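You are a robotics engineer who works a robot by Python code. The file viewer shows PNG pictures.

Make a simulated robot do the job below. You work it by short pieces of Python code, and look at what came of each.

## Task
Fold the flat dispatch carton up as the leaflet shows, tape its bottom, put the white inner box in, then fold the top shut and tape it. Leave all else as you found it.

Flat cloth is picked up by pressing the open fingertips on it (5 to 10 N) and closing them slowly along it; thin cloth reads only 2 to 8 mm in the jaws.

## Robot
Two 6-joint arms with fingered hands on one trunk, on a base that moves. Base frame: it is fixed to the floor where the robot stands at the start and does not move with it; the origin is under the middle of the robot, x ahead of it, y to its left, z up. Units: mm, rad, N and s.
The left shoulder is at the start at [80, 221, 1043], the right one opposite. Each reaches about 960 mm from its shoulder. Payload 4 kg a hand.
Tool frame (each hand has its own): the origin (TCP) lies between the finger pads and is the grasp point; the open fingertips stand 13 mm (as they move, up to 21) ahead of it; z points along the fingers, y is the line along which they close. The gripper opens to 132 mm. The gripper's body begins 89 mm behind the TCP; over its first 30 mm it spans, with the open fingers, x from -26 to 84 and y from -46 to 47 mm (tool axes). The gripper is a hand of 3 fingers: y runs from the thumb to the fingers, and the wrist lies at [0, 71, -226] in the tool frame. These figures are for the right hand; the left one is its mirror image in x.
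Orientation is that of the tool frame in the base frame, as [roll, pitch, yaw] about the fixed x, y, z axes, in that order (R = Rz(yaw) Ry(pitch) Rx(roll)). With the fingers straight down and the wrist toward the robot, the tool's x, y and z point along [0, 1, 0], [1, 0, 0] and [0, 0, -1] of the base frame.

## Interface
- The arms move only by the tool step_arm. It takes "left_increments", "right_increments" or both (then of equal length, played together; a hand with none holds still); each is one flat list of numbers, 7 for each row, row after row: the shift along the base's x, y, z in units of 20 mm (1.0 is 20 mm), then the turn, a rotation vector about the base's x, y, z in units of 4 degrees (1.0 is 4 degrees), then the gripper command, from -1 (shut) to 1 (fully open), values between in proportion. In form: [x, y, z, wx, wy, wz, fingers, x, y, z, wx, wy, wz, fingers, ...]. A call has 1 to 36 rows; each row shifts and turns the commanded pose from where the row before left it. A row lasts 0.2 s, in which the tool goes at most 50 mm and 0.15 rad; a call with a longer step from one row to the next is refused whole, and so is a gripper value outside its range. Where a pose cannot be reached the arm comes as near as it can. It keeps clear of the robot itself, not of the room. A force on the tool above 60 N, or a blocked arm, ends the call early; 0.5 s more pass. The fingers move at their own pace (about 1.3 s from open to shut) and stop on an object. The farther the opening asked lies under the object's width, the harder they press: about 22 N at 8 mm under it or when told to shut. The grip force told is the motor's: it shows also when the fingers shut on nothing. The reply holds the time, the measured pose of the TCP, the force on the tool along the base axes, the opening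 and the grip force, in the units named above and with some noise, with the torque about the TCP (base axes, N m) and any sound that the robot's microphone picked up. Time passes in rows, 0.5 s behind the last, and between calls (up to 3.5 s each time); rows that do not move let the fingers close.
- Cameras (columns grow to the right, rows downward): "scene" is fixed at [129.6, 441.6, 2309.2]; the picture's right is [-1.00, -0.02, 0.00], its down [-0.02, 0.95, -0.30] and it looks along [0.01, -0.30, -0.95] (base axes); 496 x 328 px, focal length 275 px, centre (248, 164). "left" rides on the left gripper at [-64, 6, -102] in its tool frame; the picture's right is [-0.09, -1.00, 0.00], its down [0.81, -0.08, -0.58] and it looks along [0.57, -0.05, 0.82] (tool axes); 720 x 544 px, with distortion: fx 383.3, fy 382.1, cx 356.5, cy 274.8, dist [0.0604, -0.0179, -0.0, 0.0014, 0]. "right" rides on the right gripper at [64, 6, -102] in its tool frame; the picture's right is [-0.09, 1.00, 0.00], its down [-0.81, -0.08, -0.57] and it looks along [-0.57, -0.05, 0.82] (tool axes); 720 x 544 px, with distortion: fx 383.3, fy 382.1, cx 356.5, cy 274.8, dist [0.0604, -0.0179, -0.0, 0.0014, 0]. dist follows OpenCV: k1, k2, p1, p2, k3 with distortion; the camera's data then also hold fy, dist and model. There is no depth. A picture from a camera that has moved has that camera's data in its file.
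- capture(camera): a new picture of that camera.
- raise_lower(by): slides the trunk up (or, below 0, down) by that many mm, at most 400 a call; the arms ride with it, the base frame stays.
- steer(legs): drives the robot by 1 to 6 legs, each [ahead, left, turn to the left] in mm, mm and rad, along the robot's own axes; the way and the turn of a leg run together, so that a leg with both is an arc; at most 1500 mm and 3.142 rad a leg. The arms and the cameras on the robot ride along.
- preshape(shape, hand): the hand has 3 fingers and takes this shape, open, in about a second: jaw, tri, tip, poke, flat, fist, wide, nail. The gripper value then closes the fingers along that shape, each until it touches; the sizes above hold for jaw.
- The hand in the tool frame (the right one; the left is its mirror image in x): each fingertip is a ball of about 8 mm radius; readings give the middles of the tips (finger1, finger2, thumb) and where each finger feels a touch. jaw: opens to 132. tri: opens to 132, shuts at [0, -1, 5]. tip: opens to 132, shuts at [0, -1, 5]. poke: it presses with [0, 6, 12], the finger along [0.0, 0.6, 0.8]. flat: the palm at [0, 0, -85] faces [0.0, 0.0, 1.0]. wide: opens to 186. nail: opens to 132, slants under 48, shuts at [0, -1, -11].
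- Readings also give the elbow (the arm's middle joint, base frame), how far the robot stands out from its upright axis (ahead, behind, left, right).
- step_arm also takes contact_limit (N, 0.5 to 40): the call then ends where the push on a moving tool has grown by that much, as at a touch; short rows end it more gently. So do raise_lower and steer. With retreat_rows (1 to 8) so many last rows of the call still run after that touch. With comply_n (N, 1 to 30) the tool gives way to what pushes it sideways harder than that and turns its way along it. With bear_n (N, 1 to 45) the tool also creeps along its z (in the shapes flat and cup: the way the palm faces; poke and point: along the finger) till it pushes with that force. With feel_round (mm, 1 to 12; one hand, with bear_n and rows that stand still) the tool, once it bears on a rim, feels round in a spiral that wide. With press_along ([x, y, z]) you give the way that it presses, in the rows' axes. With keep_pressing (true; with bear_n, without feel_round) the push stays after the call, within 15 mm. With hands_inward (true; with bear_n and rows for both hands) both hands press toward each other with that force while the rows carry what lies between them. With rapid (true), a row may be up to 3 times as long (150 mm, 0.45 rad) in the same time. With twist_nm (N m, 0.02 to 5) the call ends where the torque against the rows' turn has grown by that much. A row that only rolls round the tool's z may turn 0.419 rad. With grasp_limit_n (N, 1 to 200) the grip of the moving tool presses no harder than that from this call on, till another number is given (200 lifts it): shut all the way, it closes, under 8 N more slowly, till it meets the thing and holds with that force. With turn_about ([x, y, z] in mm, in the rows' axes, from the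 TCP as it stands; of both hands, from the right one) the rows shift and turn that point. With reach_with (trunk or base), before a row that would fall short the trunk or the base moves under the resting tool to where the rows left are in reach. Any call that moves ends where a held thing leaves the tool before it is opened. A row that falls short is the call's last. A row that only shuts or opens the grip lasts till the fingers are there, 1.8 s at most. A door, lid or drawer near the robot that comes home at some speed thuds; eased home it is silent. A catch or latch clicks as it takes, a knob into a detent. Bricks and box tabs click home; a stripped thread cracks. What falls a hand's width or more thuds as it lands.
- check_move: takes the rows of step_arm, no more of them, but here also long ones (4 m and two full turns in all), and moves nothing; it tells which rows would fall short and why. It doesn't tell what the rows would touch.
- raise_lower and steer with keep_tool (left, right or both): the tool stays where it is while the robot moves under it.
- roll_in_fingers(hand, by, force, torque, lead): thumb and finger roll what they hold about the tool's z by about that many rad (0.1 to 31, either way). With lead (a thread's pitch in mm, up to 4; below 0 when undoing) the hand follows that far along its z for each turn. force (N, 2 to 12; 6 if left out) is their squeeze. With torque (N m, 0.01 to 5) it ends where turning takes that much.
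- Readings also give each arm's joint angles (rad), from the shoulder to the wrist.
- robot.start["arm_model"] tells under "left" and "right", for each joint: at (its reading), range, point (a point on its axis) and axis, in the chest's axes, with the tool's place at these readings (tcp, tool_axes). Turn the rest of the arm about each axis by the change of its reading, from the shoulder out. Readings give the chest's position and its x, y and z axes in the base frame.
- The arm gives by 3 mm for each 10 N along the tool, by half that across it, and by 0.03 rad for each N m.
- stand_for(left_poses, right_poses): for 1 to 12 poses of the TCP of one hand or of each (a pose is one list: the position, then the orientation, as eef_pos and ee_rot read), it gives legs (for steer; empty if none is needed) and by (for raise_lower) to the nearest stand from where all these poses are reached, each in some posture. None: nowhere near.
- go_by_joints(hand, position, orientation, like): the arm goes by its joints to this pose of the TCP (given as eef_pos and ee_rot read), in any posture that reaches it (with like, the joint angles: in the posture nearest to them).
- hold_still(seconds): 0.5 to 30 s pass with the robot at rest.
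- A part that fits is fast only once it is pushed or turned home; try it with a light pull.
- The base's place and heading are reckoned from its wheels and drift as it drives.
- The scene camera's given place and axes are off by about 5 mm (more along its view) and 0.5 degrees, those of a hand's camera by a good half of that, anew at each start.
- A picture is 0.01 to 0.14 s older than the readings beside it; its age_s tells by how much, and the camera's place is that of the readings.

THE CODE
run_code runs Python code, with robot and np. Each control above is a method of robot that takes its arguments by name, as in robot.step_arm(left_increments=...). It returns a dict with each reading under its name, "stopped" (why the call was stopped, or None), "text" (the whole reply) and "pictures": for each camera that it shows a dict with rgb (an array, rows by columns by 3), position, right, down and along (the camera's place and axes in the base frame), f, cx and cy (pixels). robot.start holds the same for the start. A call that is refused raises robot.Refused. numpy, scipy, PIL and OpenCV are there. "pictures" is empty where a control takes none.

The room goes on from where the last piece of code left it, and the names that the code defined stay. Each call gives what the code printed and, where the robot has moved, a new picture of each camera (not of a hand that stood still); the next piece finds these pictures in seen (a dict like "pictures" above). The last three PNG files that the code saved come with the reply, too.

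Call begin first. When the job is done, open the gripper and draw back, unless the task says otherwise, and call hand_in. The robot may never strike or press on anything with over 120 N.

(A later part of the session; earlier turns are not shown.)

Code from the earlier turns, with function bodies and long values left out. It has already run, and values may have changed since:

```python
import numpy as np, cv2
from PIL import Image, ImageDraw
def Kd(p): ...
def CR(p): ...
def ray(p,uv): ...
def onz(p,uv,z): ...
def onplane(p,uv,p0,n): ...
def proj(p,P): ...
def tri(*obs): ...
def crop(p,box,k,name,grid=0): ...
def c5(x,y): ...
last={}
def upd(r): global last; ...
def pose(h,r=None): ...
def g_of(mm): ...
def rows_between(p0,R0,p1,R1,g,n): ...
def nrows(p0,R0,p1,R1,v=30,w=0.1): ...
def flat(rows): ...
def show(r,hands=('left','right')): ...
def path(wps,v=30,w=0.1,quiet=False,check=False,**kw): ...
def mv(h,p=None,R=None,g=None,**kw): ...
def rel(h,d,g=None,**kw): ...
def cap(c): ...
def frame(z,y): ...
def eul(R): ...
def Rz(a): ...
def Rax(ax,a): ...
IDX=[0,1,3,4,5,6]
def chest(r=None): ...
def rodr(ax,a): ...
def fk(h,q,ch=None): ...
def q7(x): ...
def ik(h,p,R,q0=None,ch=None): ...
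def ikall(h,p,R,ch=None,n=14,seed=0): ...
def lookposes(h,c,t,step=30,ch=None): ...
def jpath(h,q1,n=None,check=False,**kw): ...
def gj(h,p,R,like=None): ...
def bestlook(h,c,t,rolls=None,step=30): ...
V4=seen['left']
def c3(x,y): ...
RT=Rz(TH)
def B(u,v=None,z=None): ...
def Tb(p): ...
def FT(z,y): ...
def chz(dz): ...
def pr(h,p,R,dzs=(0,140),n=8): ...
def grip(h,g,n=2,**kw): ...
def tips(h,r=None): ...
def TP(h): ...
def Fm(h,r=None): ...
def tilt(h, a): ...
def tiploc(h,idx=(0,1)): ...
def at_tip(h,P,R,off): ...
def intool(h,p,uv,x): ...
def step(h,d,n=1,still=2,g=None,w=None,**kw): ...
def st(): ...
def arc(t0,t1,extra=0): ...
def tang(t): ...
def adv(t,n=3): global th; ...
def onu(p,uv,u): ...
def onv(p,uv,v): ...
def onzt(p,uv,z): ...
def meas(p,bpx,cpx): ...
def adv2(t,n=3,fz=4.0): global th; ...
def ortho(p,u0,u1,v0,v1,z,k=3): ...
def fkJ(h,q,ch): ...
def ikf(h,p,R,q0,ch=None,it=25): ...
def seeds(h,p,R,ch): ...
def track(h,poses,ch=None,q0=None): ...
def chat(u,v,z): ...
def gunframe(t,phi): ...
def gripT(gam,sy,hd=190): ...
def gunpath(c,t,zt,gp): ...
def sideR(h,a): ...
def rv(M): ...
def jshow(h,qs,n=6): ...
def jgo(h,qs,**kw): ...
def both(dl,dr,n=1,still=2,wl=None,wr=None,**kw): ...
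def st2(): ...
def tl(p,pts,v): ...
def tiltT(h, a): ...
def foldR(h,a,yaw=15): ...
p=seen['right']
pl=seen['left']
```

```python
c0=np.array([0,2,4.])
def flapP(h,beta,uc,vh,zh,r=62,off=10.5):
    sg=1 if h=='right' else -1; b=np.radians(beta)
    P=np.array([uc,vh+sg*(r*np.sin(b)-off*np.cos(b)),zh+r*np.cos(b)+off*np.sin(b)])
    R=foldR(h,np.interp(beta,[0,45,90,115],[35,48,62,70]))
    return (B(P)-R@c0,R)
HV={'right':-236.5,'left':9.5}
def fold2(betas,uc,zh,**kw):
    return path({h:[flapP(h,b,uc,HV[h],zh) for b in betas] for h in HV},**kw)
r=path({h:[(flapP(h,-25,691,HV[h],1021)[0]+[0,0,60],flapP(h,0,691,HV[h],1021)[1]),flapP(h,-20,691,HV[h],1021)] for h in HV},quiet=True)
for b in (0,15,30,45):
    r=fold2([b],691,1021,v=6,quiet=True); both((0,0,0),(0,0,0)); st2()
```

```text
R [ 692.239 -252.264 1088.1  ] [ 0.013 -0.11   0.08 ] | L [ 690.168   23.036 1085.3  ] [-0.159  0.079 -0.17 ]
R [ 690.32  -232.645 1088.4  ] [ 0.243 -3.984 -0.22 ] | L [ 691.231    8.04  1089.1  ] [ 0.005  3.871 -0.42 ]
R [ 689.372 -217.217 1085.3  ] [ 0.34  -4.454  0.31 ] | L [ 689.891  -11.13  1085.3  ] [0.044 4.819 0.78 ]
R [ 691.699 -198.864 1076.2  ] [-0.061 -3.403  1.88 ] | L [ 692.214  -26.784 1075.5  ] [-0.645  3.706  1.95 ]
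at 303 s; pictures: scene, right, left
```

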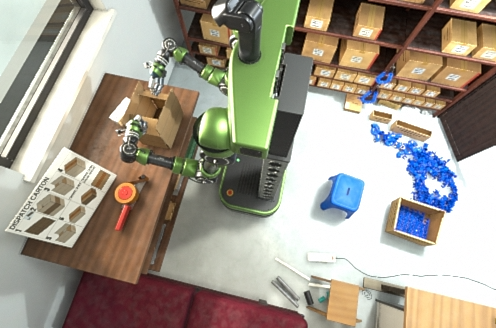

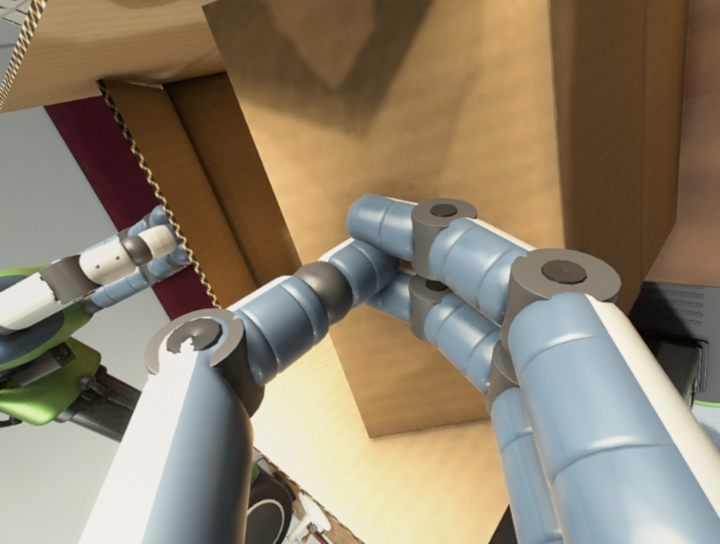

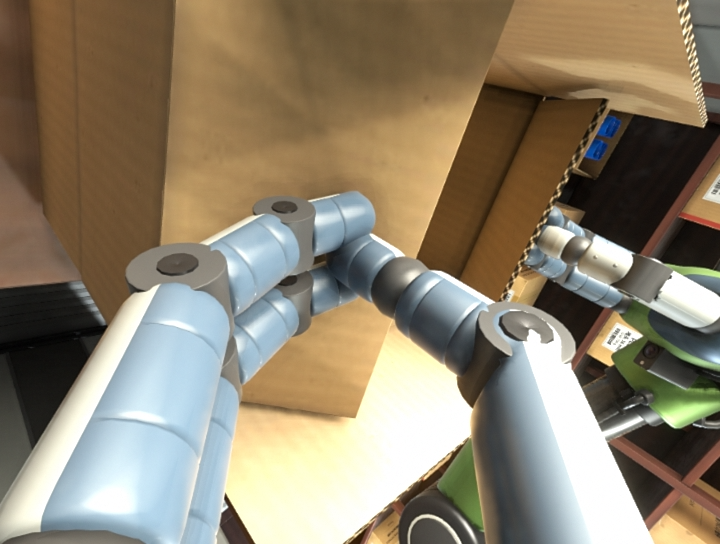

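```python
for b in (60,75,90,102,112):
    r=fold2([b],691,1021,v=6,quiet=True); both((0,0,0),(0,0,0)); print(b,end=' '); st2()
pa=cap('right'); Image.fromarray(pa['rgb']).save('a.png')
for b in (105,98,91,84,77,70,60):
    r=fold2([b],691,1021,v=6,quiet=True); both((0,0,0),(0,0,0)); print(b,end=' '); st2()
```

```text
60 R [ 689.218 -188.859 1065.1  ] [-0.142 -2.766  2.11 ] | L [ 689.406  -37.884 1066.2  ] [0.771 2.886 2.28 ]
75 R [ 690.23 -181.91 1052.3 ] [-0.439 -1.827  2.52 ] | L [ 690.479  -48.487 1051.4  ] [-0.359  2.029  2.65 ]
90 R [ 693.457 -174.808 1036.5  ] [-0.752 -0.809  3.29 ] | L [ 690.942  -53.191 1036.4  ] [0.08  1.191 3.59 ]
  > left_touch: [[-12.0, 24.5, -2.6], -, -]
  > right_touch: [[11.7, 24.3, -2.6], -, -]
102 R [ 689.661 -173.245 1023.2  ] [ 1.269 -0.258  5.22 ] | L [ 692.506  -52.356 1022.5  ] [-0.754  0.681  5.35 ]
  > left_touch: [[-12.1, 25.4, -4.2], -, -]
  > right_touch: [[13.4, 25.2, -4.5], -, -]
112 R [ 691.522 -172.86  1012.8  ] [-0.209  0.712  6.08 ] | L [ 690.081  -53.471 1013.9  ] [ 0.603 -0.692  5.66 ]
  > left_touch: [[-11.9, 25.0, -4.0], -, -]
  > right_touch: [[12.1, 25.1, -4.0], -, -]
105 R [ 690.542 -173.063 1016.4  ] [0.456 2.484 2.74 ] | L [ 691.074  -52.347 1017.   ] [-1.255 -1.536  2.38 ]
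  > left_touch: [[-12.7, 23.8, -3.3], -, -]
  > right_touch: [[11.6, 23.7, -2.7], -, -]
98 R [ 691.279 -174.646 1027.8  ] [0.295 0.398 1.19 ] | L [ 690.979  -52.877 1025.3  ] [-0.004  0.316  2.34 ]
91 R [ 691.454 -174.508 1034.5  ] [ 0.104 -0.06   0.39 ] | L [ 691.057  -52.759 1035.1  ] [0.15  0.164 0.81 ]
84 R [ 691.607 -176.723 1041.7  ] [ 0.263  0.31  -0.47 ] | L [ 691.452  -50.226 1042.1  ] [-0.021 -0.045  0.09 ]
77 R [ 688.798 -178.938 1049.6  ] [-0.009 -0.053 -0.18 ] | L [ 690.661  -49.368 1049.2  ] [-0.276  0.147  0.32 ]
70 R [ 692.503 -181.541 1057.   ] [-0.001 -0.143 -0.21 ] | L [ 688.938  -44.006 1057.   ] [ 0.359 -0.253  0.12 ]
60 R [ 689.678 -190.092 1065.2  ] [ 0.082 -0.198 -0.02 ] | L [ 693.009  -37.036 1066.5  ] [ 0.383 -0.074 -0.14 ]
at 330 s; pictures: scene, right, left, a.png
```

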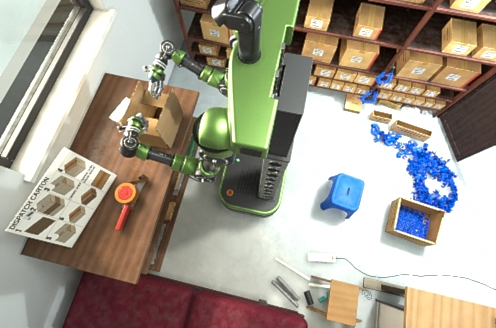

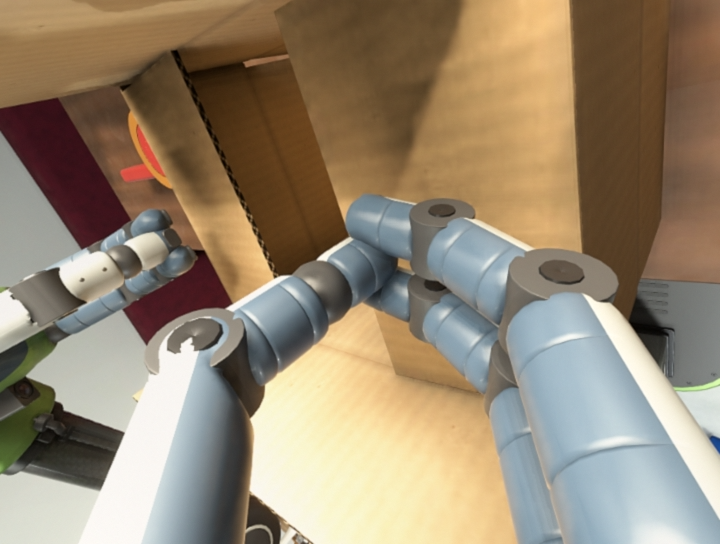

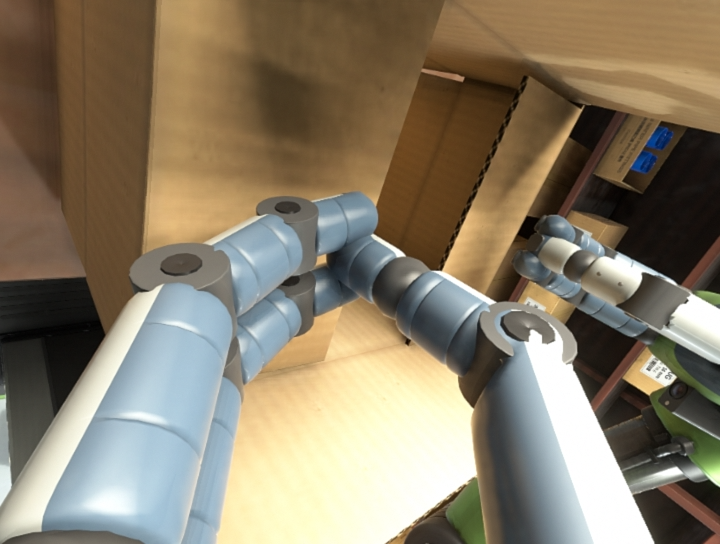

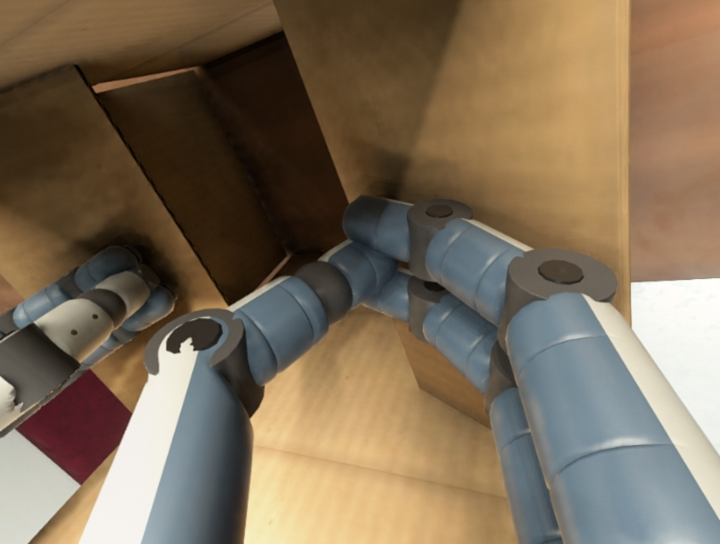

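```python
p=seen['right']; pl=seen['left']
def trt(*o):
    X,e=tri(*o); return Tb(X),e
print('right flap far tip',trt((p,(276,10)),(pl,(527,77))))
print('right flap near tip',onu(p,(395,374),608), 'far',onu(p,(276,10),774),onu(pl,(527,77),774),'hinge',onu(pl,(584,106),774))
print('left flap far tip',onu(p,(176,51),774),'hinge',onu(p,(122,88),774),'near tip',onu(pl,(326,361),608))
```

```text
right flap far tip (array([ 765.24 , -149.434, 1028.261]), [0.1, 0.1])
right flap near tip [ 608.    -159.068 1038.35 ] far [ 774.    -116.836  996.873] [ 774.    -209.791  991.997] hinge [ 774.    -283.772 1001.413]
left flap far tip [ 774.     -71.035 1024.346] hinge [ 774.      -0.28  1025.703] near tip [ 608.     -78.29  1030.828]
at 330 s; pictures: none, as the robot has not moved
```

```python
r=path({'left':[(B(691,-10,1150),foldR('left',55)),(B(660,40,1210),foldR('left',50),1)],'right':[(B(691,-215,1150),foldR('right',55)),(B(660,-265,1210),foldR('right',50),1)]})
r=upd(robot.hold_still(seconds=1))
```

```text
left pos [ 653.7  -95.1 1208.7] rot [-2.445  0.003 -3.079] F [-0.5, 0.6, -0.2] open 131.6 gf 0.2
right pos [ 593.1 -393.  1209.8] rot [-2.442 -0.002 -0.473] F [0.7, -0.1, 0.4] open 131.5 gf 0.0
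  > left joints allow a turn about the tool's z of: [0.524, -1.571]
  > right joints allow a turn about the tool's z of: [1.92, -0.349]
  > stops so far: 1
at 335 s; pictures: scene, right, left
```

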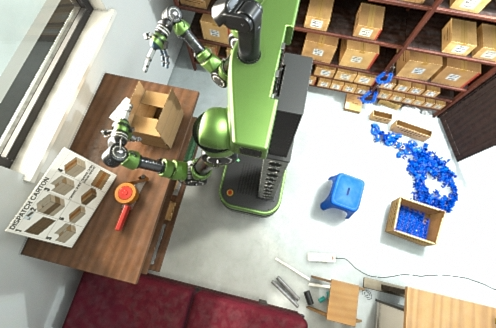

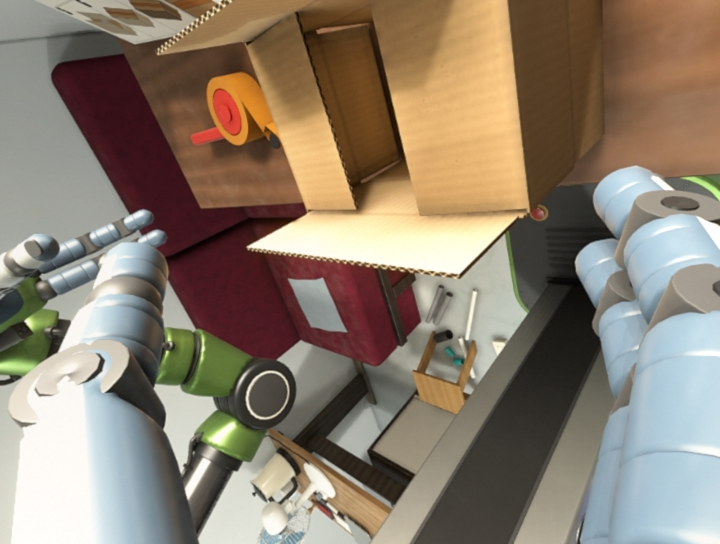

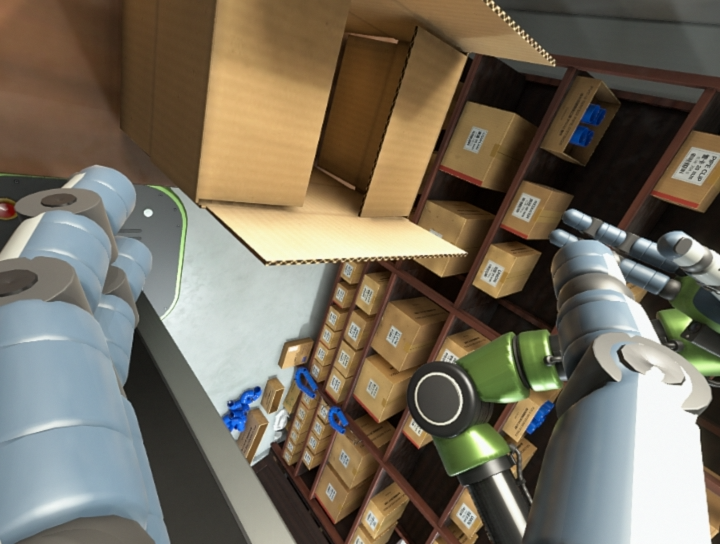

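```python
p=seen['right']; pl=seen['left']
print('near top left',trt((p,(247,249)),(pl,(266,264))),'near top right',trt((p,(460,277)),(pl,(466,254))))
print('near hinge left',trt((p,(311,210)),(pl,(198,205))),'near hinge right',trt((p,(528,212)),(pl,(408,217))))
print('far top left',onzt(p,(157,52),1110),'far top right',onzt(pl,(556,65),1110))
def longP(h,beta,vc,uh,zh,r=55,off=22,yaw=0):
    sg=1 if h=='right' else -1; b=np.radians(beta)   # right hand takes the near flap
    off=np.interp(beta,[0,30,60,90],[22,21,16.5,10.5])
    P=np.array([uh+sg*(r*np.sin(b)-off*np.cos(b)),vc,zh+r*np.cos(b)+off*np.sin(b)])
    R=foldR(h,55,yaw); return (B(P)-R@c0,R)
for h,uh in (('right',603),('left',777)):
    P=[longP(h,b,-113,uh,1026) for b in (-15,0,45,90)]
    m,Qs=track(h,P,q0=last[h+'_joint angles']); print(h,m,np.round(Qs[:,IDX],2).tolist())
```

```text
near top left (array([ 603.204,    3.044, 1109.972]), [0.3, 0.3]) near top right (array([ 595.582, -233.429, 1108.74 ]), [0.4, 0.4])
near hinge left (array([ 604.324,    5.79 , 1016.425]), [2.4, 2.4]) near hinge right (array([ 598.7  , -238.781, 1019.991]), [0.4, 0.4])
far top left [ 779.372    0.249 1110.   ] far top right [ 770.974 -233.162 1110.   ]
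right 0.2989810508740771 [[0.02, -0.01, 2.08, -1.8, 1.7, -1.09], [0.02, 0.04, 2.05, -1.79, 1.71, -1.07], [0.02, 0.15, 1.9, -1.8, 1.7, -1.11], [0.02, 0.19, 1.72, -1.82, 1.67, -1.24]]
left 0.47113056663637454 [[-0.12, 0.67, 1.08, -1.85, 1.51, -1.37], [-0.13, 0.63, 1.17, -1.85, 1.52, -1.31], [-0.14, 0.49, 1.4, -1.86, 1.54, -1.23], [-0.14, 0.39, 1.44, -1.86, 1.51, -1.29]]
at 335 s; pictures: none, as the robot has not moved
```

```python
UH={'right':600.,'left':775.}
def fold3(betas,vc,zh,**kw): return path({h:[longP(h,b,vc,UH[h],zh) for b in betas] for h in UH},**kw)
r=path({h:[(None,None,-1)] for h in UH},quiet=True)
r=path({h:[(longP(h,-15,-115.5,UH[h],1024)[0]+[0,0,95],longP(h,-15,-115.5,UH[h],1024)[1]),longP(h,-15,-115.5,UH[h],1024)] for h in UH},v=20,quiet=True); st2()
for b in (0,10,20,35,50):
    r=fold3([b],-115.5,1024,v=6,quiet=True); both((0,0,0),(0,0,0)); print(b,end=' '); st2()
    if r['stopped']: break
```

```text
R [ 563.177 -114.78  1075.8  ] [-0.628  0.074 -0.1  ] | L [ 809.839 -114.963 1078.2  ] [-0.209 -0.962  0.6  ]
  > right_touch: [[20.7, 35.4, -46.8], -, -]
0 R [ 578.977 -116.614 1083.1  ] [-0.052 -0.195 -0.28 ] | L [ 797.463 -114.871 1083.1  ] [ 0.474 -0.218 -0.12 ]
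  > left_touch: [-, [19.1, 18.0, -9.0], -]
  > right_touch: [[18.2, 20.3, -8.8], -, -]
10 R [ 587.368 -116.204 1088.   ] [-4.41  -0.454 -0.85 ] | L [ 785.972 -115.106 1084.8  ] [ 3.709  0.482 -0.7  ]
  > left_touch: [-, [18.8, 19.0, -6.6], -]
  > right_touch: [[19.0, 20.6, -8.4], -, -]
20 R [ 599.13 -115.3  1086.6 ] [-7.455 -0.492 -0.76 ] | L [ 780.252 -113.125 1088.8  ] [ 7.272 -0.005 -0.5  ]
35 R [ 612.168 -117.604 1086.6  ] [-7.744 -0.133  0.94 ] | L [ 759.188 -115.956 1086.6  ] [7.048 0.142 1.75 ]
50 R [ 633.451 -115.341 1078.1  ] [-5.535 -0.146  2.76 ] | L [ 742.916 -116.772 1078.4  ] [ 5.621 -0.613  3.05 ]
at 354 s; pictures: scene, right, left
```

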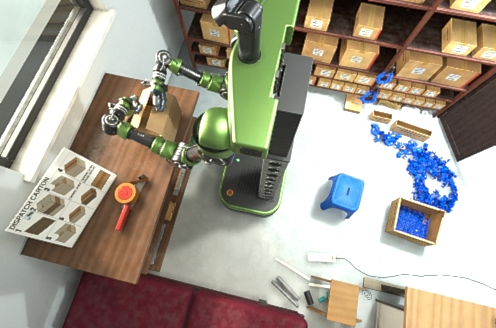

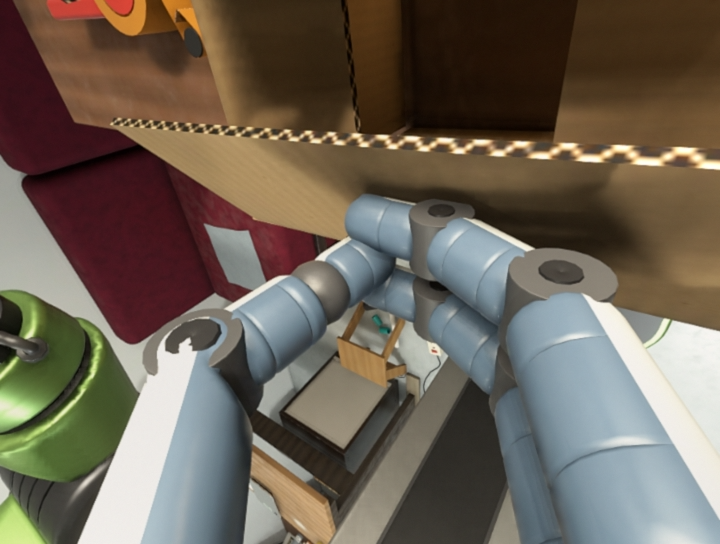

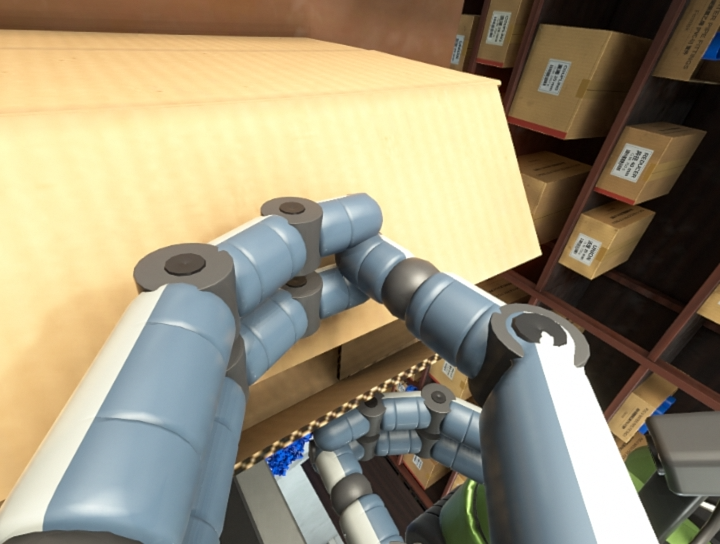

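```python
for b in (62,72,80,86,90,93,96,99):
    r=fold3([b],-115.5,1024,v=5,quiet=True); both((0,0,0),(0,0,0)); print(b,end=' '); st2()
    if r['stopped'] or max(Fm('left')[2],Fm('right')[2])>9.5: break
print(tips('left'),tips('right'))
```

```text
62 R [ 640.812 -116.369 1068.4  ] [-4.842 -0.88   4.06 ] | L [ 733.619 -113.796 1067.5  ] [ 3.818 -0.292  3.13 ]
72 R [ 647.789 -115.537 1059.3  ] [-3.373  0.752  3.94 ] | L [ 725.947 -113.24  1060.6  ] [2.575 0.339 3.75 ]
  > left_touch: [-, [13.6, 21.5, -2.4], -]
  > right_touch: [[13.0, 23.9, -2.5], -, -]
80 R [ 651.422 -116.317 1048.7  ] [-1.922  1.195  4.08 ] | L [ 725.194 -115.03  1048.   ] [1.453 1.169 4.16 ]
  > left_touch: [-, [11.9, 22.0, -2.8], -]
  > right_touch: [[11.7, 23.8, -2.7], -, -]
86 R [ 653.435 -118.146 1043.7  ] [-2.275 -0.308  4.06 ] | L [ 718.515 -116.311 1044.2  ] [ 1.775 -0.235  3.39 ]
  > left_touch: [[-11.1, 22.1, -2.7], [12.0, 22.1, -3.3], -]
  > right_touch: [[11.9, 24.5, -1.6], [-11.3, 23.9, -2.1], -]
90 R [ 656.926 -115.279 1041.7  ] [-1.409 -2.416  6.74 ] | L [ 719.41  -115.207 1039.7  ] [ 0.248 -1.787  4.31 ]
  > left_touch: [[-12.3, 21.9, -2.8], [10.9, 20.9, -2.5], -]
  > right_touch: [[10.3, 23.0, -2.8], [-11.6, 23.0, -1.7], -]
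93 R [ 657.298 -118.061 1039.2  ] [ 1.489 -0.682 15.06 ] | L [ 719.251 -114.933 1038.9  ] [-2.144 -2.568  8.24 ]
[[ 731.052 -117.305 1037.273]
 [ 707.052 -118.008 1036.405]
 [ 720.049 -117.907 1039.883]] [[ 668.61  -115.783 1037.345]
 [ 645.015 -115.513 1036.619]
 [ 657.502 -115.198 1037.916]]
at 364 s; pictures: scene, right, left
```

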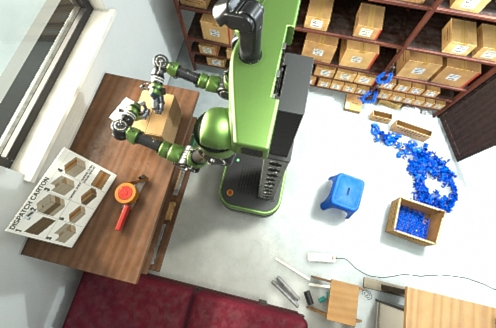

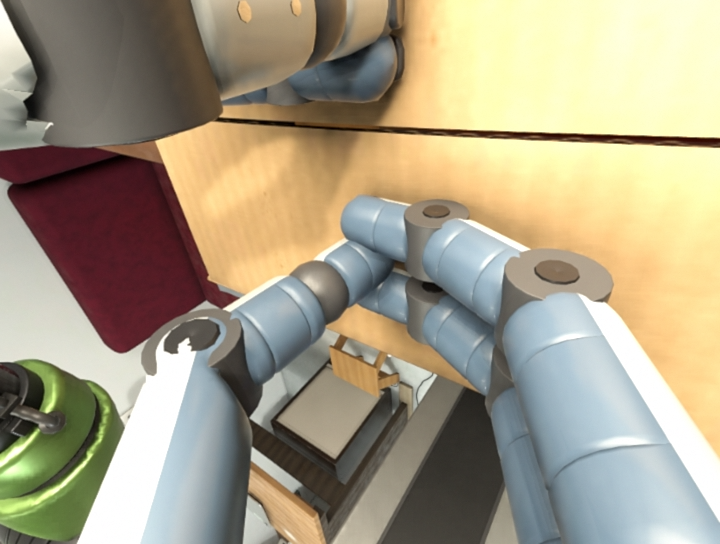

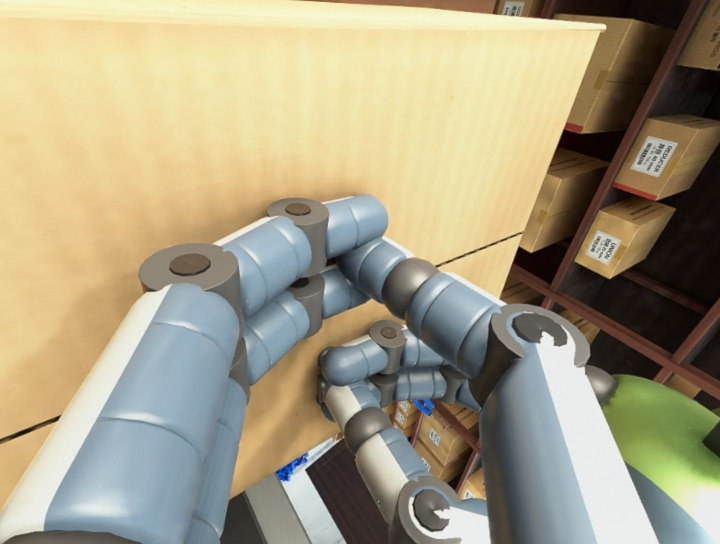

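```python
both((0,0,0.5),(0,0,1.5)); st2()
for i in range(3):
    r=upd(robot.hold_still(seconds=4)); st2()
for b in (90,87,83,78,72,66,60):
    r=fold3([b],-115.5,1024,v=5,quiet=True); both((0,0,0),(0,0,0)); print(b,end=' '); st2()
r=path({'left':[(B(730,-90,1120),),(B(660,40,1190),foldR('left',50),1)],'right':[(B(640,-140,1120),),(B(660,-265,1190),foldR('right',50),1)]})
r=upd(robot.hold_still(seconds=1))
```

```text
> left_touch: [[-11.8, 20.4, -2.2], [11.1, 23.0, -2.8], -]
  > right_touch: [[11.2, 22.6, -2.8], [-12.3, 23.3, -3.1], -]
R [ 657.2   -118.082 1039.3  ] [ 1.382  0.429 12.51 ] | L [ 719.349 -114.913 1039.   ] [-1.94  -2.567  7.65 ]
R [ 657.004 -118.122 1039.3  ] [ 1.343  0.37  11.95 ] | L [ 719.035 -114.876 1039.   ] [-0.913 -1.905  6.88 ]
R [ 656.906 -118.142 1039.3  ] [ 1.216  0.242 11.95 ] | L [ 719.035 -114.876 1039.   ] [-0.796 -1.778  6.82 ]
R [ 656.886 -118.044 1039.3  ] [ 1.212  0.261 11.97 ] | L [ 719.035 -114.876 1039.   ] [-0.717 -1.568  6.79 ]
  > left_touch: [[-12.3, 21.0, -3.7], [11.2, 21.4, -3.0], -]
  > right_touch: [[11.3, 23.5, -3.3], [-12.4, 23.1, -2.7], -]
90 R [ 655.538 -115.975 1039.7  ] [ 4.051 -3.583 11.33 ] | L [ 718.917 -114.798 1039.   ] [-2.957 -1.011  7.34 ]
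  > left_touch: [[-10.4, 21.6, -3.2], [12.4, 21.8, -2.7], -]
  > right_touch: [[11.2, 24.6, -3.5], [-12.6, 24.0, -3.5], -]
87 R [ 653.431 -114.675 1039.7  ] [ 1.385 -2.399  7.75 ] | L [ 722.226 -114.011 1040.1  ] [-1.027 -0.121  2.99 ]
  > left_touch: [-, [11.4, 22.1, -3.4], -]
  > right_touch: [[12.1, 23.9, -3.2], -, -]
83 R [ 653.036 -114.246 1043.7  ] [-0.493  0.95   2.09 ] | L [ 722.259 -113.187 1044.1  ] [0.394 0.316 1.85 ]
78 R [ 651.017 -117.32  1052.2  ] [-0.31   0.018  0.98 ] | L [ 724.185 -116.566 1053.3  ] [0.107 0.124 1.23 ]
72 R [ 647.633 -115.774 1059.1  ] [-0.295  0.388  0.58 ] | L [ 728.372 -115.087 1058.7  ] [0.11  0.258 0.92 ]
66 R [ 644.101 -115.484 1064.2  ] [0.037 0.018 0.15 ] | L [ 731.505 -114.438 1063.2  ] [ 0.282  0.018 -0.24 ]
60 R [ 639.388 -117.379 1070.5  ] [-0.031 -0.098 -0.03 ] | L [ 733.504 -114.228 1069.4  ] [ 0.301 -0.071 -0.06 ]
left pos [ 655.8  -95.8 1188.7] rot [-2.445  0.005 -3.091] F [0.2, -0.2, 0.3] open 131.4 gf 0.0
right pos [ 593.2 -392.2 1190.1] rot [-2.443 -0.004 -0.465] F [-0.8, -0.3, 0.4] open 131.5 gf 0.1
  > left joints allow a turn about the tool's z of: [0.524, -1.571]
  > right joints allow a turn about the tool's z of: [1.92, -0.349]
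  > stops so far: 1
at 391 s; pictures: scene, right, left
```

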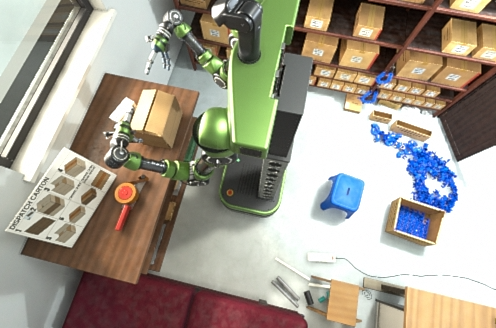

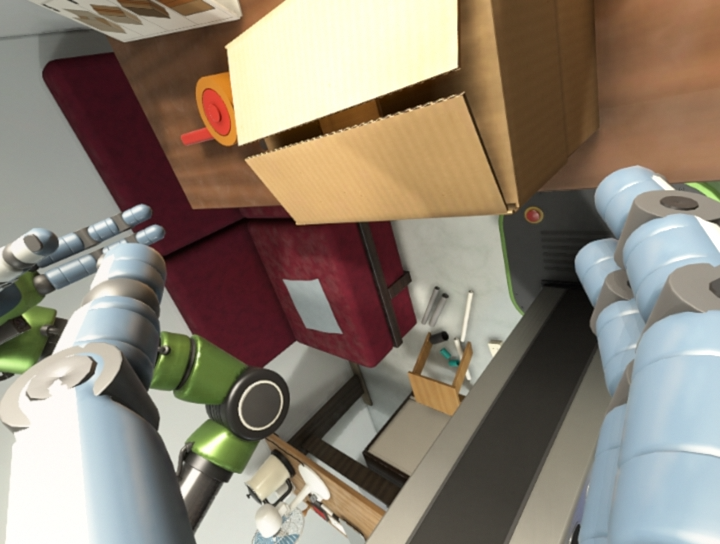

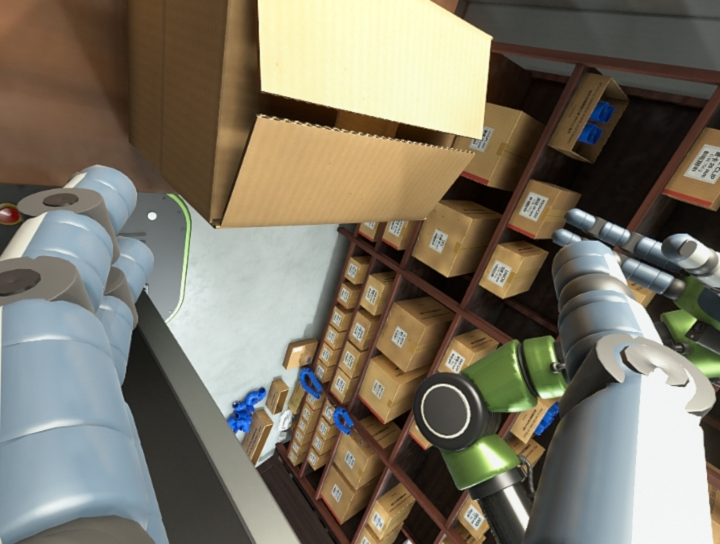

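```python
p=seen['right']; pl=seen['left']
print('near tip L',trt((p,(246,159)),(pl,(259,116))),'near tip R',trt((p,(462,94)),(pl,(475,153))))
print('far tip L',trt((p,(238,146)),(pl,(261,91))),'far tip R',trt((p,(458,68)),(pl,(482,139))))
print('near hinge L',trt((p,(297,223)),(pl,(221,225))),'near hinge R',trt((p,(508,212)),(pl,(425,219))))
# gun on the table (table frame)
ga=np.radians(1.3); GH=np.array([np.sin(ga),np.cos(ga),0]); GB=np.array([np.cos(ga),-np.sin(ga),0]); GF0=np.array([GH,GB,np.cross(GH,GB)]).T
GO=np.array([678.5,203.5,868.])
def handpose(O,Gf,gp): return (B(O+Gf@gp[0]),RT@Gf@gp[1])
for gam in (0,15,30):
  gp=gripT(gam,-1,182)
  for cz in (1300,1380,1467,1560):
    ch=(np.array([*chest()[0][:2],cz]),chest()[1])
    pick=[handpose(GO+[0,0,120],GF0,gp),handpose(GO,GF0,gp),handpose(GO+[0,0,120],GF0,gp)]
    m0,Q0=track('left',pick,ch)
    o=[]
    for zt in (1028,945):
        m,Qs=track('left',gunpath((687,-115),(0,1,0),zt,gp),ch); o.append((round(float(m),2),np.round(Qs[0,IDX],1).tolist(),np.round(Qs[-2,IDX],1).tolist()))
    print(gam,cz,round(m0,2),None if Q0 is None else np.round(Q0[1,IDX],1).tolist(),o)
```

```text
near tip L (array([ 678.573,    2.959, 1053.923]), [0.9, 0.9]) near tip R (array([ 686.369, -231.909, 1054.898]), [0.6, 0.6])
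far tip L (array([ 691.653,    4.953, 1055.391]), [1.0, 1.0]) far tip R (array([ 699.554, -232.382, 1055.822]), [0.2, 0.2])
near hinge L (array([ 598.629,    1.866, 1025.525]), [0.9, 0.9]) near hinge R (array([ 605.281, -235.14 , 1025.905]), [1.2, 1.2])
0 1300 0.23 [0.5, 0.4, 1.7, 0.3, -1.4, 2.7] [(0.08, [-1.0, 0.4, 1.9, -0.4, -0.9, 1.8], [0.2, -0.3, 2.3, 2.1, -0.6, 0.7]), (0.23, [-1.0, 0.3, 1.8, -0.5, -0.7, 1.9], [0.2, -0.3, 2.0, 2.4, -0.7, 0.4])]
0 1380 0.3 [0.5, 0.3, 1.5, 0.4, -1.2, 2.6] [(0.22, [-1.0, 0.3, 1.8, -0.5, -0.7, 1.9], [0.2, -0.3, 2.1, 2.4, -0.7, 0.4]), (0.03, [-1.0, 0.2, 1.6, -0.7, -0.5, 2.1], [0.2, -0.3, 1.8, 2.5, -0.9, 0.2])]
0 1467 0.37 [0.5, 0.3, 1.3, 0.4, -1.0, 2.5] [(0.03, [-1.0, 0.2, 1.6, -0.7, -0.5, 2.1], [0.2, -0.3, 1.8, 2.5, -0.9, 0.2]), (0.05, [-1.0, 0.2, 1.4, 2.0, 0.3, -0.5], [0.2, -0.2, 1.5, 2.6, -1.1, 0.0])]
0 1560 0.47 [0.5, 0.4, 0.9, 0.5, -0.7, 2.3] [(0.03, [-1.0, 0.2, 1.4, 1.9, 0.3, -0.4], [0.2, -0.2, 1.4, 2.6, -1.1, 0.0]), (-0.11, [-1.0, 0.3, 1.0, 1.1, 0.3, 0.4], [0.2, -0.1, 1.0, -0.5, 1.4, 3.0])]
15 1300 0.27 [0.6, 0.5, 1.5, -2.6, 1.5, -0.4] [(0.03, [-1.0, 0.5, 1.9, -0.3, -1.2, 1.8], [0.4, -0.2, 2.3, 1.8, -0.8, 1.3]), (0.13, [-1.0, 0.4, 1.8, -0.3, -1.0, 1.9], [0.4, -0.3, 2.1, 2.0, -0.9, 1.0])]
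15 1380 0.29 [0.6, 0.4, 1.4, -2.6, 1.3, -0.5] [(0.12, [-1.0, 0.4, 1.8, -0.3, -1.0, 1.9], [0.4, -0.3, 2.1, 2.0, -0.9, 1.0]), (0.27, [-1.0, 0.3, 1.7, -0.4, -0.8, 2.0], [0.4, -0.3, 1.8, 2.2, -1.0, 0.7])]
15 1467 0.35 [0.6, 0.4, 1.1, 0.6, -1.1, 2.4] [(0.28, [-1.0, 0.3, 1.7, -0.4, -0.8, 2.0], [0.4, -0.3, 1.8, 2.2, -1.0, 0.7]), (0.24, [-1.0, 0.2, 1.5, -0.5, -0.6, 2.2], [0.4, -0.2, 1.5, 2.3, -1.2, 0.5])]
15 1560 0.19 [0.6, 0.6, 0.5, 0.8, -0.8, 2.1] [(0.24, [-1.0, 0.2, 1.5, -0.6, -0.5, 2.2], [0.4, -0.2, 1.5, 2.3, -1.2, 0.5]), (0.11, [-1.0, 0.3, 1.2, -0.9, -0.4, 2.6], [0.4, -0.1, 1.1, 2.3, -1.4, 0.2])]
30 1300 0.27 [0.7, 0.5, 1.3, -2.4, 1.5, -0.4] [(0.05, [-1.0, 0.6, 1.9, -0.2, -1.4, 2.0], [0.5, -0.1, 2.2, 1.8, -1.1, 1.6]), (0.1, [-1.0, 0.5, 1.8, -0.2, -1.3, 2.0], [0.5, -0.1, 2.0, 1.9, -1.2, 1.3])]
30 1380 0.4 [0.7, 0.5, 1.1, -2.3, 1.4, -0.6] [(0.1, [-1.0, 0.5, 1.8, -0.2, -1.3, 2.0], [0.5, -0.1, 2.0, 1.9, -1.2, 1.3]), (0.21, [-1.0, 0.4, 1.7, -0.2, -1.1, 2.0], [0.5, -0.2, 1.8, 2.0, -1.3, 1.1])]
30 1467 0.41 [0.7, 0.6, 0.8, -2.3, 1.2, -0.8] [(0.22, [-1.0, 0.4, 1.7, -0.2, -1.1, 2.0], [0.5, -0.2, 1.8, 2.0, -1.3, 1.1]), (0.39, [-1.0, 0.3, 1.6, -0.3, -0.8, 2.1], [0.5, -0.1, 1.5, 2.0, -1.4, 0.8])]
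30 1560 -5 [0.7, 0.9, -0.1, 1.2, -0.8, 1.8] [(0.41, [-1.0, 0.3, 1.6, -0.3, -0.8, 2.1], [0.5, -0.1, 1.5, 2.0, -1.4, 0.8]), (0.46, [-1.0, 0.3, 1.3, -0.4, -0.6, 2.2], [0.5, -0.0, 1.1, 2.1, -1.5, 0.6])]
at 391 s; pictures: none, as the robot has not moved
```

```python
GAM=18; gp=gripT(GAM,-1,184)
ph,Rh=handpose(GO+[0,0,130],GF0,gp)
qh,e,m=ikf('left',ph,Rh,[0.6,0.4,0,1.4,0.6,-1.3,2.4]); print(qh,e,m,last['left_joint angles'])
q0=np.array(last['left_joint angles']); qa=q0.copy(); qa[0]=0.55; qa[1]=0.3; qa[3]=2.05
qb=qh.copy(); qb[1]=0.3; qb[3]=2.05; qb[5]=-1.5
jshow('left',[qa,qb,qh])
```

```text
[ 0.613  0.46   0.     1.409  0.62  -1.43   2.663] 0.040618811701030634 0.3387467366329817 [0.202, 0.257, 0.0, 2.063, -1.73, 1.658, -0.831]
   [ 669.   70. 1195.] wr [ 604.  258. 1323.] el [ 340.  181. 1116.]
   [ 675.  102. 1198.] wr [ 597.  285. 1325.] el [ 340.  191. 1117.]
   [ 679.  136. 1201.] wr [ 588.  313. 1328.] el [ 339.  202. 1118.]
   [ 681.  170. 1204.] wr [ 576.  339. 1331.] el [ 337.  212. 1119.]
   [ 680.  204. 1207.] wr [ 563.  365. 1334.] el [ 335.  222. 1121.]
   [ 669.  171. 1402.] wr [ 561.  370. 1334.] el [ 334.  224. 1121.]
   [ 617.  323. 1557.] wr [ 558.  374. 1334.] el [ 333.  225. 1121.]
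   [ 630.  539. 1491.] wr [ 555.  378. 1334.] el [ 332.  227. 1121.]
   [ 702.  555. 1273.] wr [ 552.  383. 1334.] el [ 331.  228. 1121.]
   [ 685.  367. 1142.] wr [ 549.  387. 1334.] el [ 330.  230. 1121.]
   [ 697.  375. 1113.] wr [ 573.  405. 1312.] el [ 339.  236. 1125.]
   [ 706.  381. 1083.] wr [ 596.  421. 1288.] el [ 347.  242. 1131.]
   [ 712.  385. 1054.] wr [ 616.  435. 1264.] el [ 356.  249. 1136.]
   [ 716.  387. 1026.] wr [ 633.  447. 1239.] el [ 365.  255. 1142.]
   [717. 387. 998.] wr [ 647.  458. 1213.] el [ 373.  261. 1148.]
at 391 s; pictures: none, as the robot has not moved
```

```python
ok=jgo('left',[qa,qb,qh]); H1=cap('left')
r=rel('left',B(0,70,0)); H2=cap('left')
Image.fromarray(H1['rgb']).save('a.png')
```

```text
left at [717.132 386.455 995.1  ] [0.616, 0.45, 0.0, 1.424, 0.63, -1.429, 2.665]
left pos [792.3 300.2 995. ] rot [-3.138 -0.322 -1.798] F [0.2, 0.1, 0.2] open 131.4 gf 0.0
  > left joints allow a turn about the tool's z of: [1.396, -0.349]
  > stops so far: 1
at 409 s; pictures: scene, left, a.png
```

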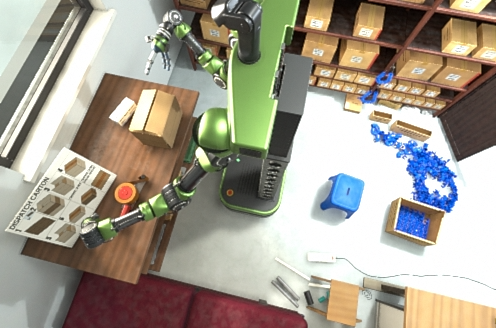

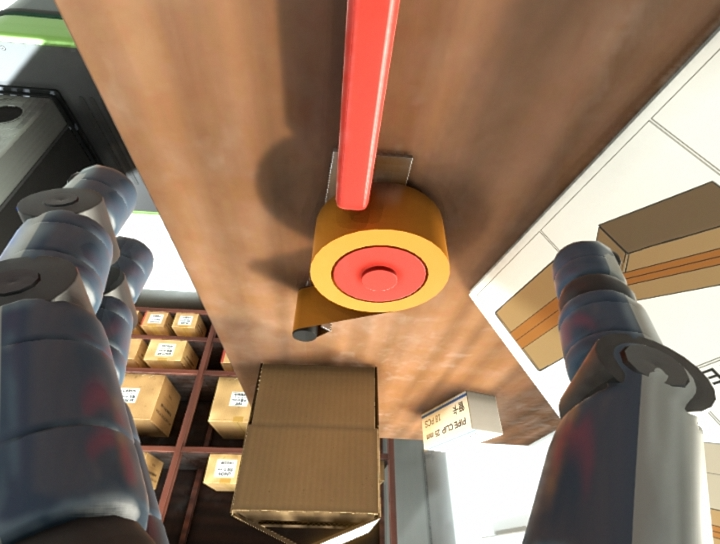

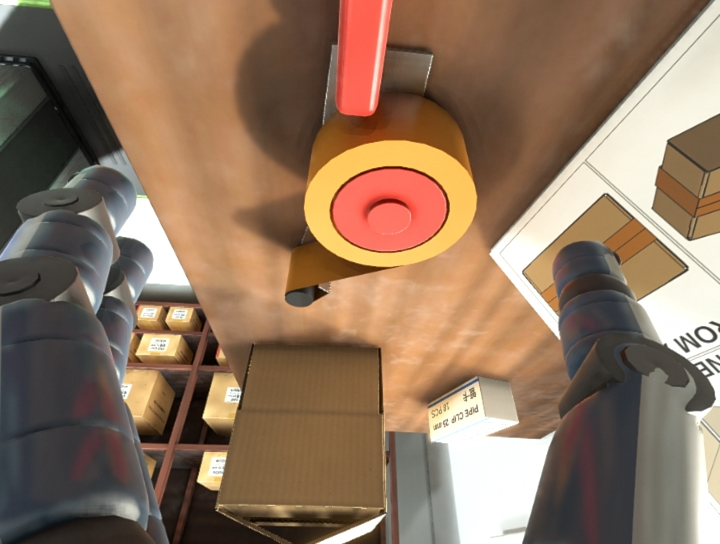

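```python
print('handle end mid',trt((H1,(357.5,116)),(H2,(351.5,210))))
print('hub',trt((H1,(389,217)),(H2,(379,279))),'roller',trt((H1,(299.5,297)),(H2,(305,334))))
print('plate corners',trt((H1,(331,44)),(H2,(333,151))),trt((H1,(433,54)),(H2,(413,158))))
for z in (878,884):
    print(z,[onzt(H2,x,z) for x in [(348,2),(399,2),(337,200),(368,200)]])
crop(V4,(235,180,395,270),7,'a.png',20)
print([onu(V4,x,702) for x in [(300,215),(300,237)]])
```

```text
handle end mid (array([714.721, 365.363, 883.385]), [0.2, 0.2])
hub (array([739.491, 307.334, 897.672]), [0.6, 0.6]) roller (array([678.199, 211.769, 899.75 ]), [0.5, 0.5])
plate corners (array([698.782, 381.696, 843.016]), [0.8, 0.8]) (array([755.561, 380.516, 842.776]), [0.8, 0.8])
878 [array([706.692, 482.19 , 878.   ]), array([728.572, 483.741, 878.   ]), array([704.666, 368.542, 878.   ]), array([725.608, 370.411, 878.   ])]
884 [array([706.83 , 484.236, 884.   ]), array([728.038, 485.739, 884.   ]), array([704.866, 374.077, 884.   ]), array([725.165, 375.889, 884.   ])]
[array([702.   , 432.532, 901.441]), array([702.   , 438.529, 857.769])]
at 409 s; pictures: a.png
```

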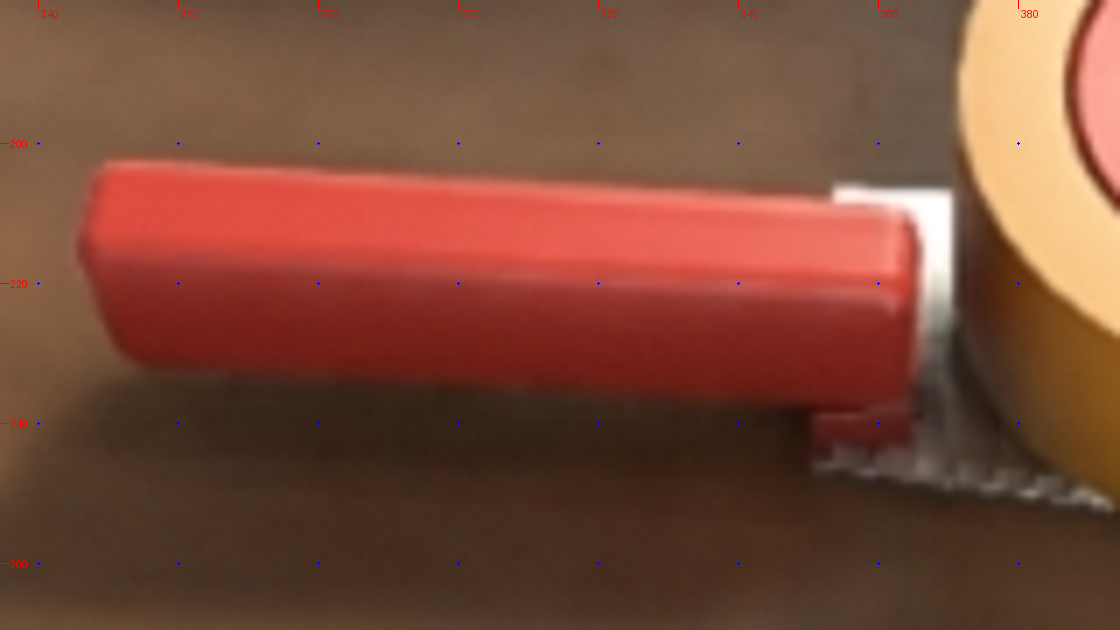

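```python
def mvx(h,p,R=None,tol=0.8,**kw):
    r=mv(h,p,R,quiet=True,**kw)
    for i in range(2):
        if r['stopped'] or np.linalg.norm(pose(h)[0]-p)<tol: break
        r=mv(h,p,R,quiet=True)
    return r
r=mv('left',B(715.3,389,930),Rh,g_of(55),quiet=True)
r=mv('left',B(715.3,389,885),Rh,v=10,quiet=True,contact_limit=4)
r=mvx('left',B(715.3,389,874),Rh,v=5); print(tips('left'),Fm('left'))
r=upd(robot.hold_still(seconds=1)); F0=Fm('left'); print(F0,r['left_ft_torque'])
r=grip('left',g_of(26),3); r=grip('left',-1,4); print(r['text'])
```

```text
[[681.642 399.519 866.016]
 [679.688 376.431 873.151]
 [752.846 386.385 870.02 ]] [ 0.236 -0.155  0.   ]
[0.067 0.269 0.34 ] [-0.01, 0.0, -0.01]
left open 26.4 gf 0.1 [[-11.8, 22.4, 5.0], [11.8, 21.3, 5.4], [-0.4, -21.9, 3.6]] F [0.0, 0.4, -0.2] None
left open 19.7 gf 22.5 [[-11.4, 16.5, 5.4], [12.0, 17.0, 5.0], [-0.2, -16.0, 3.4]] F [-0.7, -0.2, 0.0] None
time: 420.3
left_eef_pos: [780.9, 233.7, 874.1]
left_ee_rot: [-3.14, -0.316, -1.798]
left_wrist_force: [-0.7, -0.2, 0.0]
left_mean force: [-0.21, -0.48, -0.31]
left_ft_torque: [0.02, 0.05, 0.0]
left_opening: 19.7
left_finger_force: 22.5
left_shape: jaw
left_fingertips: [[-11.4, 16.5, 5.4], [12.0, 17.0, 5.0], [-0.2, -16.0, 3.4]]
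left_touch: [[-12.2, 12.4, 4.3], [12.7, 12.6, 4.2], [0.6, -10.2, 2.9]]
left_joint angles: [0.618, 0.45, 0.0, 1.068, 0.689, -1.15, 2.436]
left_elbow: [414.1, 182.7, 1146.6]
right_eef_pos: [592.6, -391.9, 1191.4]
right_ee_rot: [-2.445, -0.002, -0.465]
right_wrist_force: [0.1, 0.4, 0.0]
right_mean force: [0.17, 0.03, 0.0]
right_ft_torque: [0.02, 0.02, -0.02]
right_opening: 131.5
right_finger_force: 0.2
right_shape: jaw
right_fingertips: [[12.9, 73.9, 5.1], [-12.0, 74.9, 4.9], [-0.3, -75.3, 4.2]]
right_joint angles: [0.396, 0.291, 0.0, 2.014, -1.618, 1.78, -0.857]
right_elbow: [268.6, -411.8, 1119.8]
left joints allow a turn about the tool's z of: [1.047, -0.349]
trunk travel left (down, up): [-719.0, 121.0]
robot x, y, heading: [112.7, -98.6, -0.196]
stands out: [652.0, 290.0, 595.0, 438.0]
chest position: [116.1, -101.7, 1466.5]
chest axes: [[0.981, -0.1938, -0.0027], [0.1938, 0.981, -0.0004], [0.0028, -0.0001, 1.0]]
stops so far: 1
at 420 s; pictures: scene, left
```

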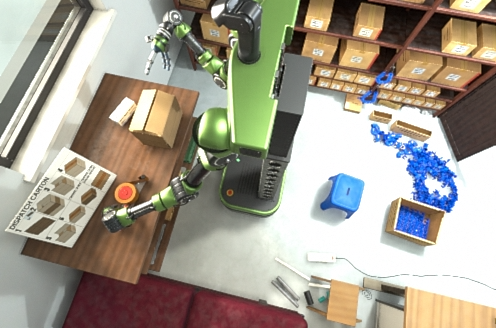

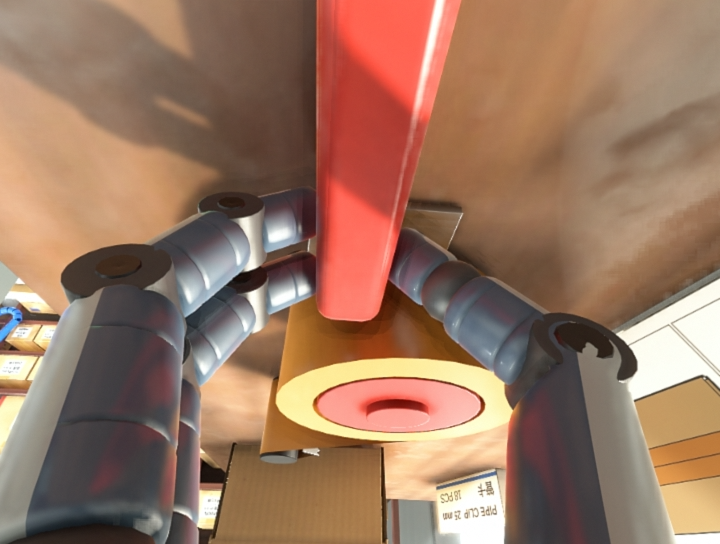

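```python
GP0=cap('left'); P_grasp=pose('left'); r_grasp=last
step('left',(0,0,20),n=5,still=3); print(TP('left'),Fm('left'),Tb(last['left_ft_torque']))
g1=cap('left'); r=upd(robot.hold_still(seconds=3)); print(Fm('left'),Tb(last['left_ft_torque'])); g2=cap('left')
Image.fromarray(np.vstack([x['rgb'][290:490,220:540] for x in (GP0,g1,g2)])).resize((640,1200)).save('a.png')
```

```text
> left_touch: [[-12.1, 12.0, 4.3], [10.8, 10.9, 5.1], [0.1, -11.3, 2.7]]
[715.622 389.308 894.9  ] [ 0.016  0.024 -3.09 ] [0.19 0.07 0.  ]
[ 0.01 -0.1  -3.5 ] [0.14  0.111 0.   ]
at 425 s; pictures: scene, left, a.png
```

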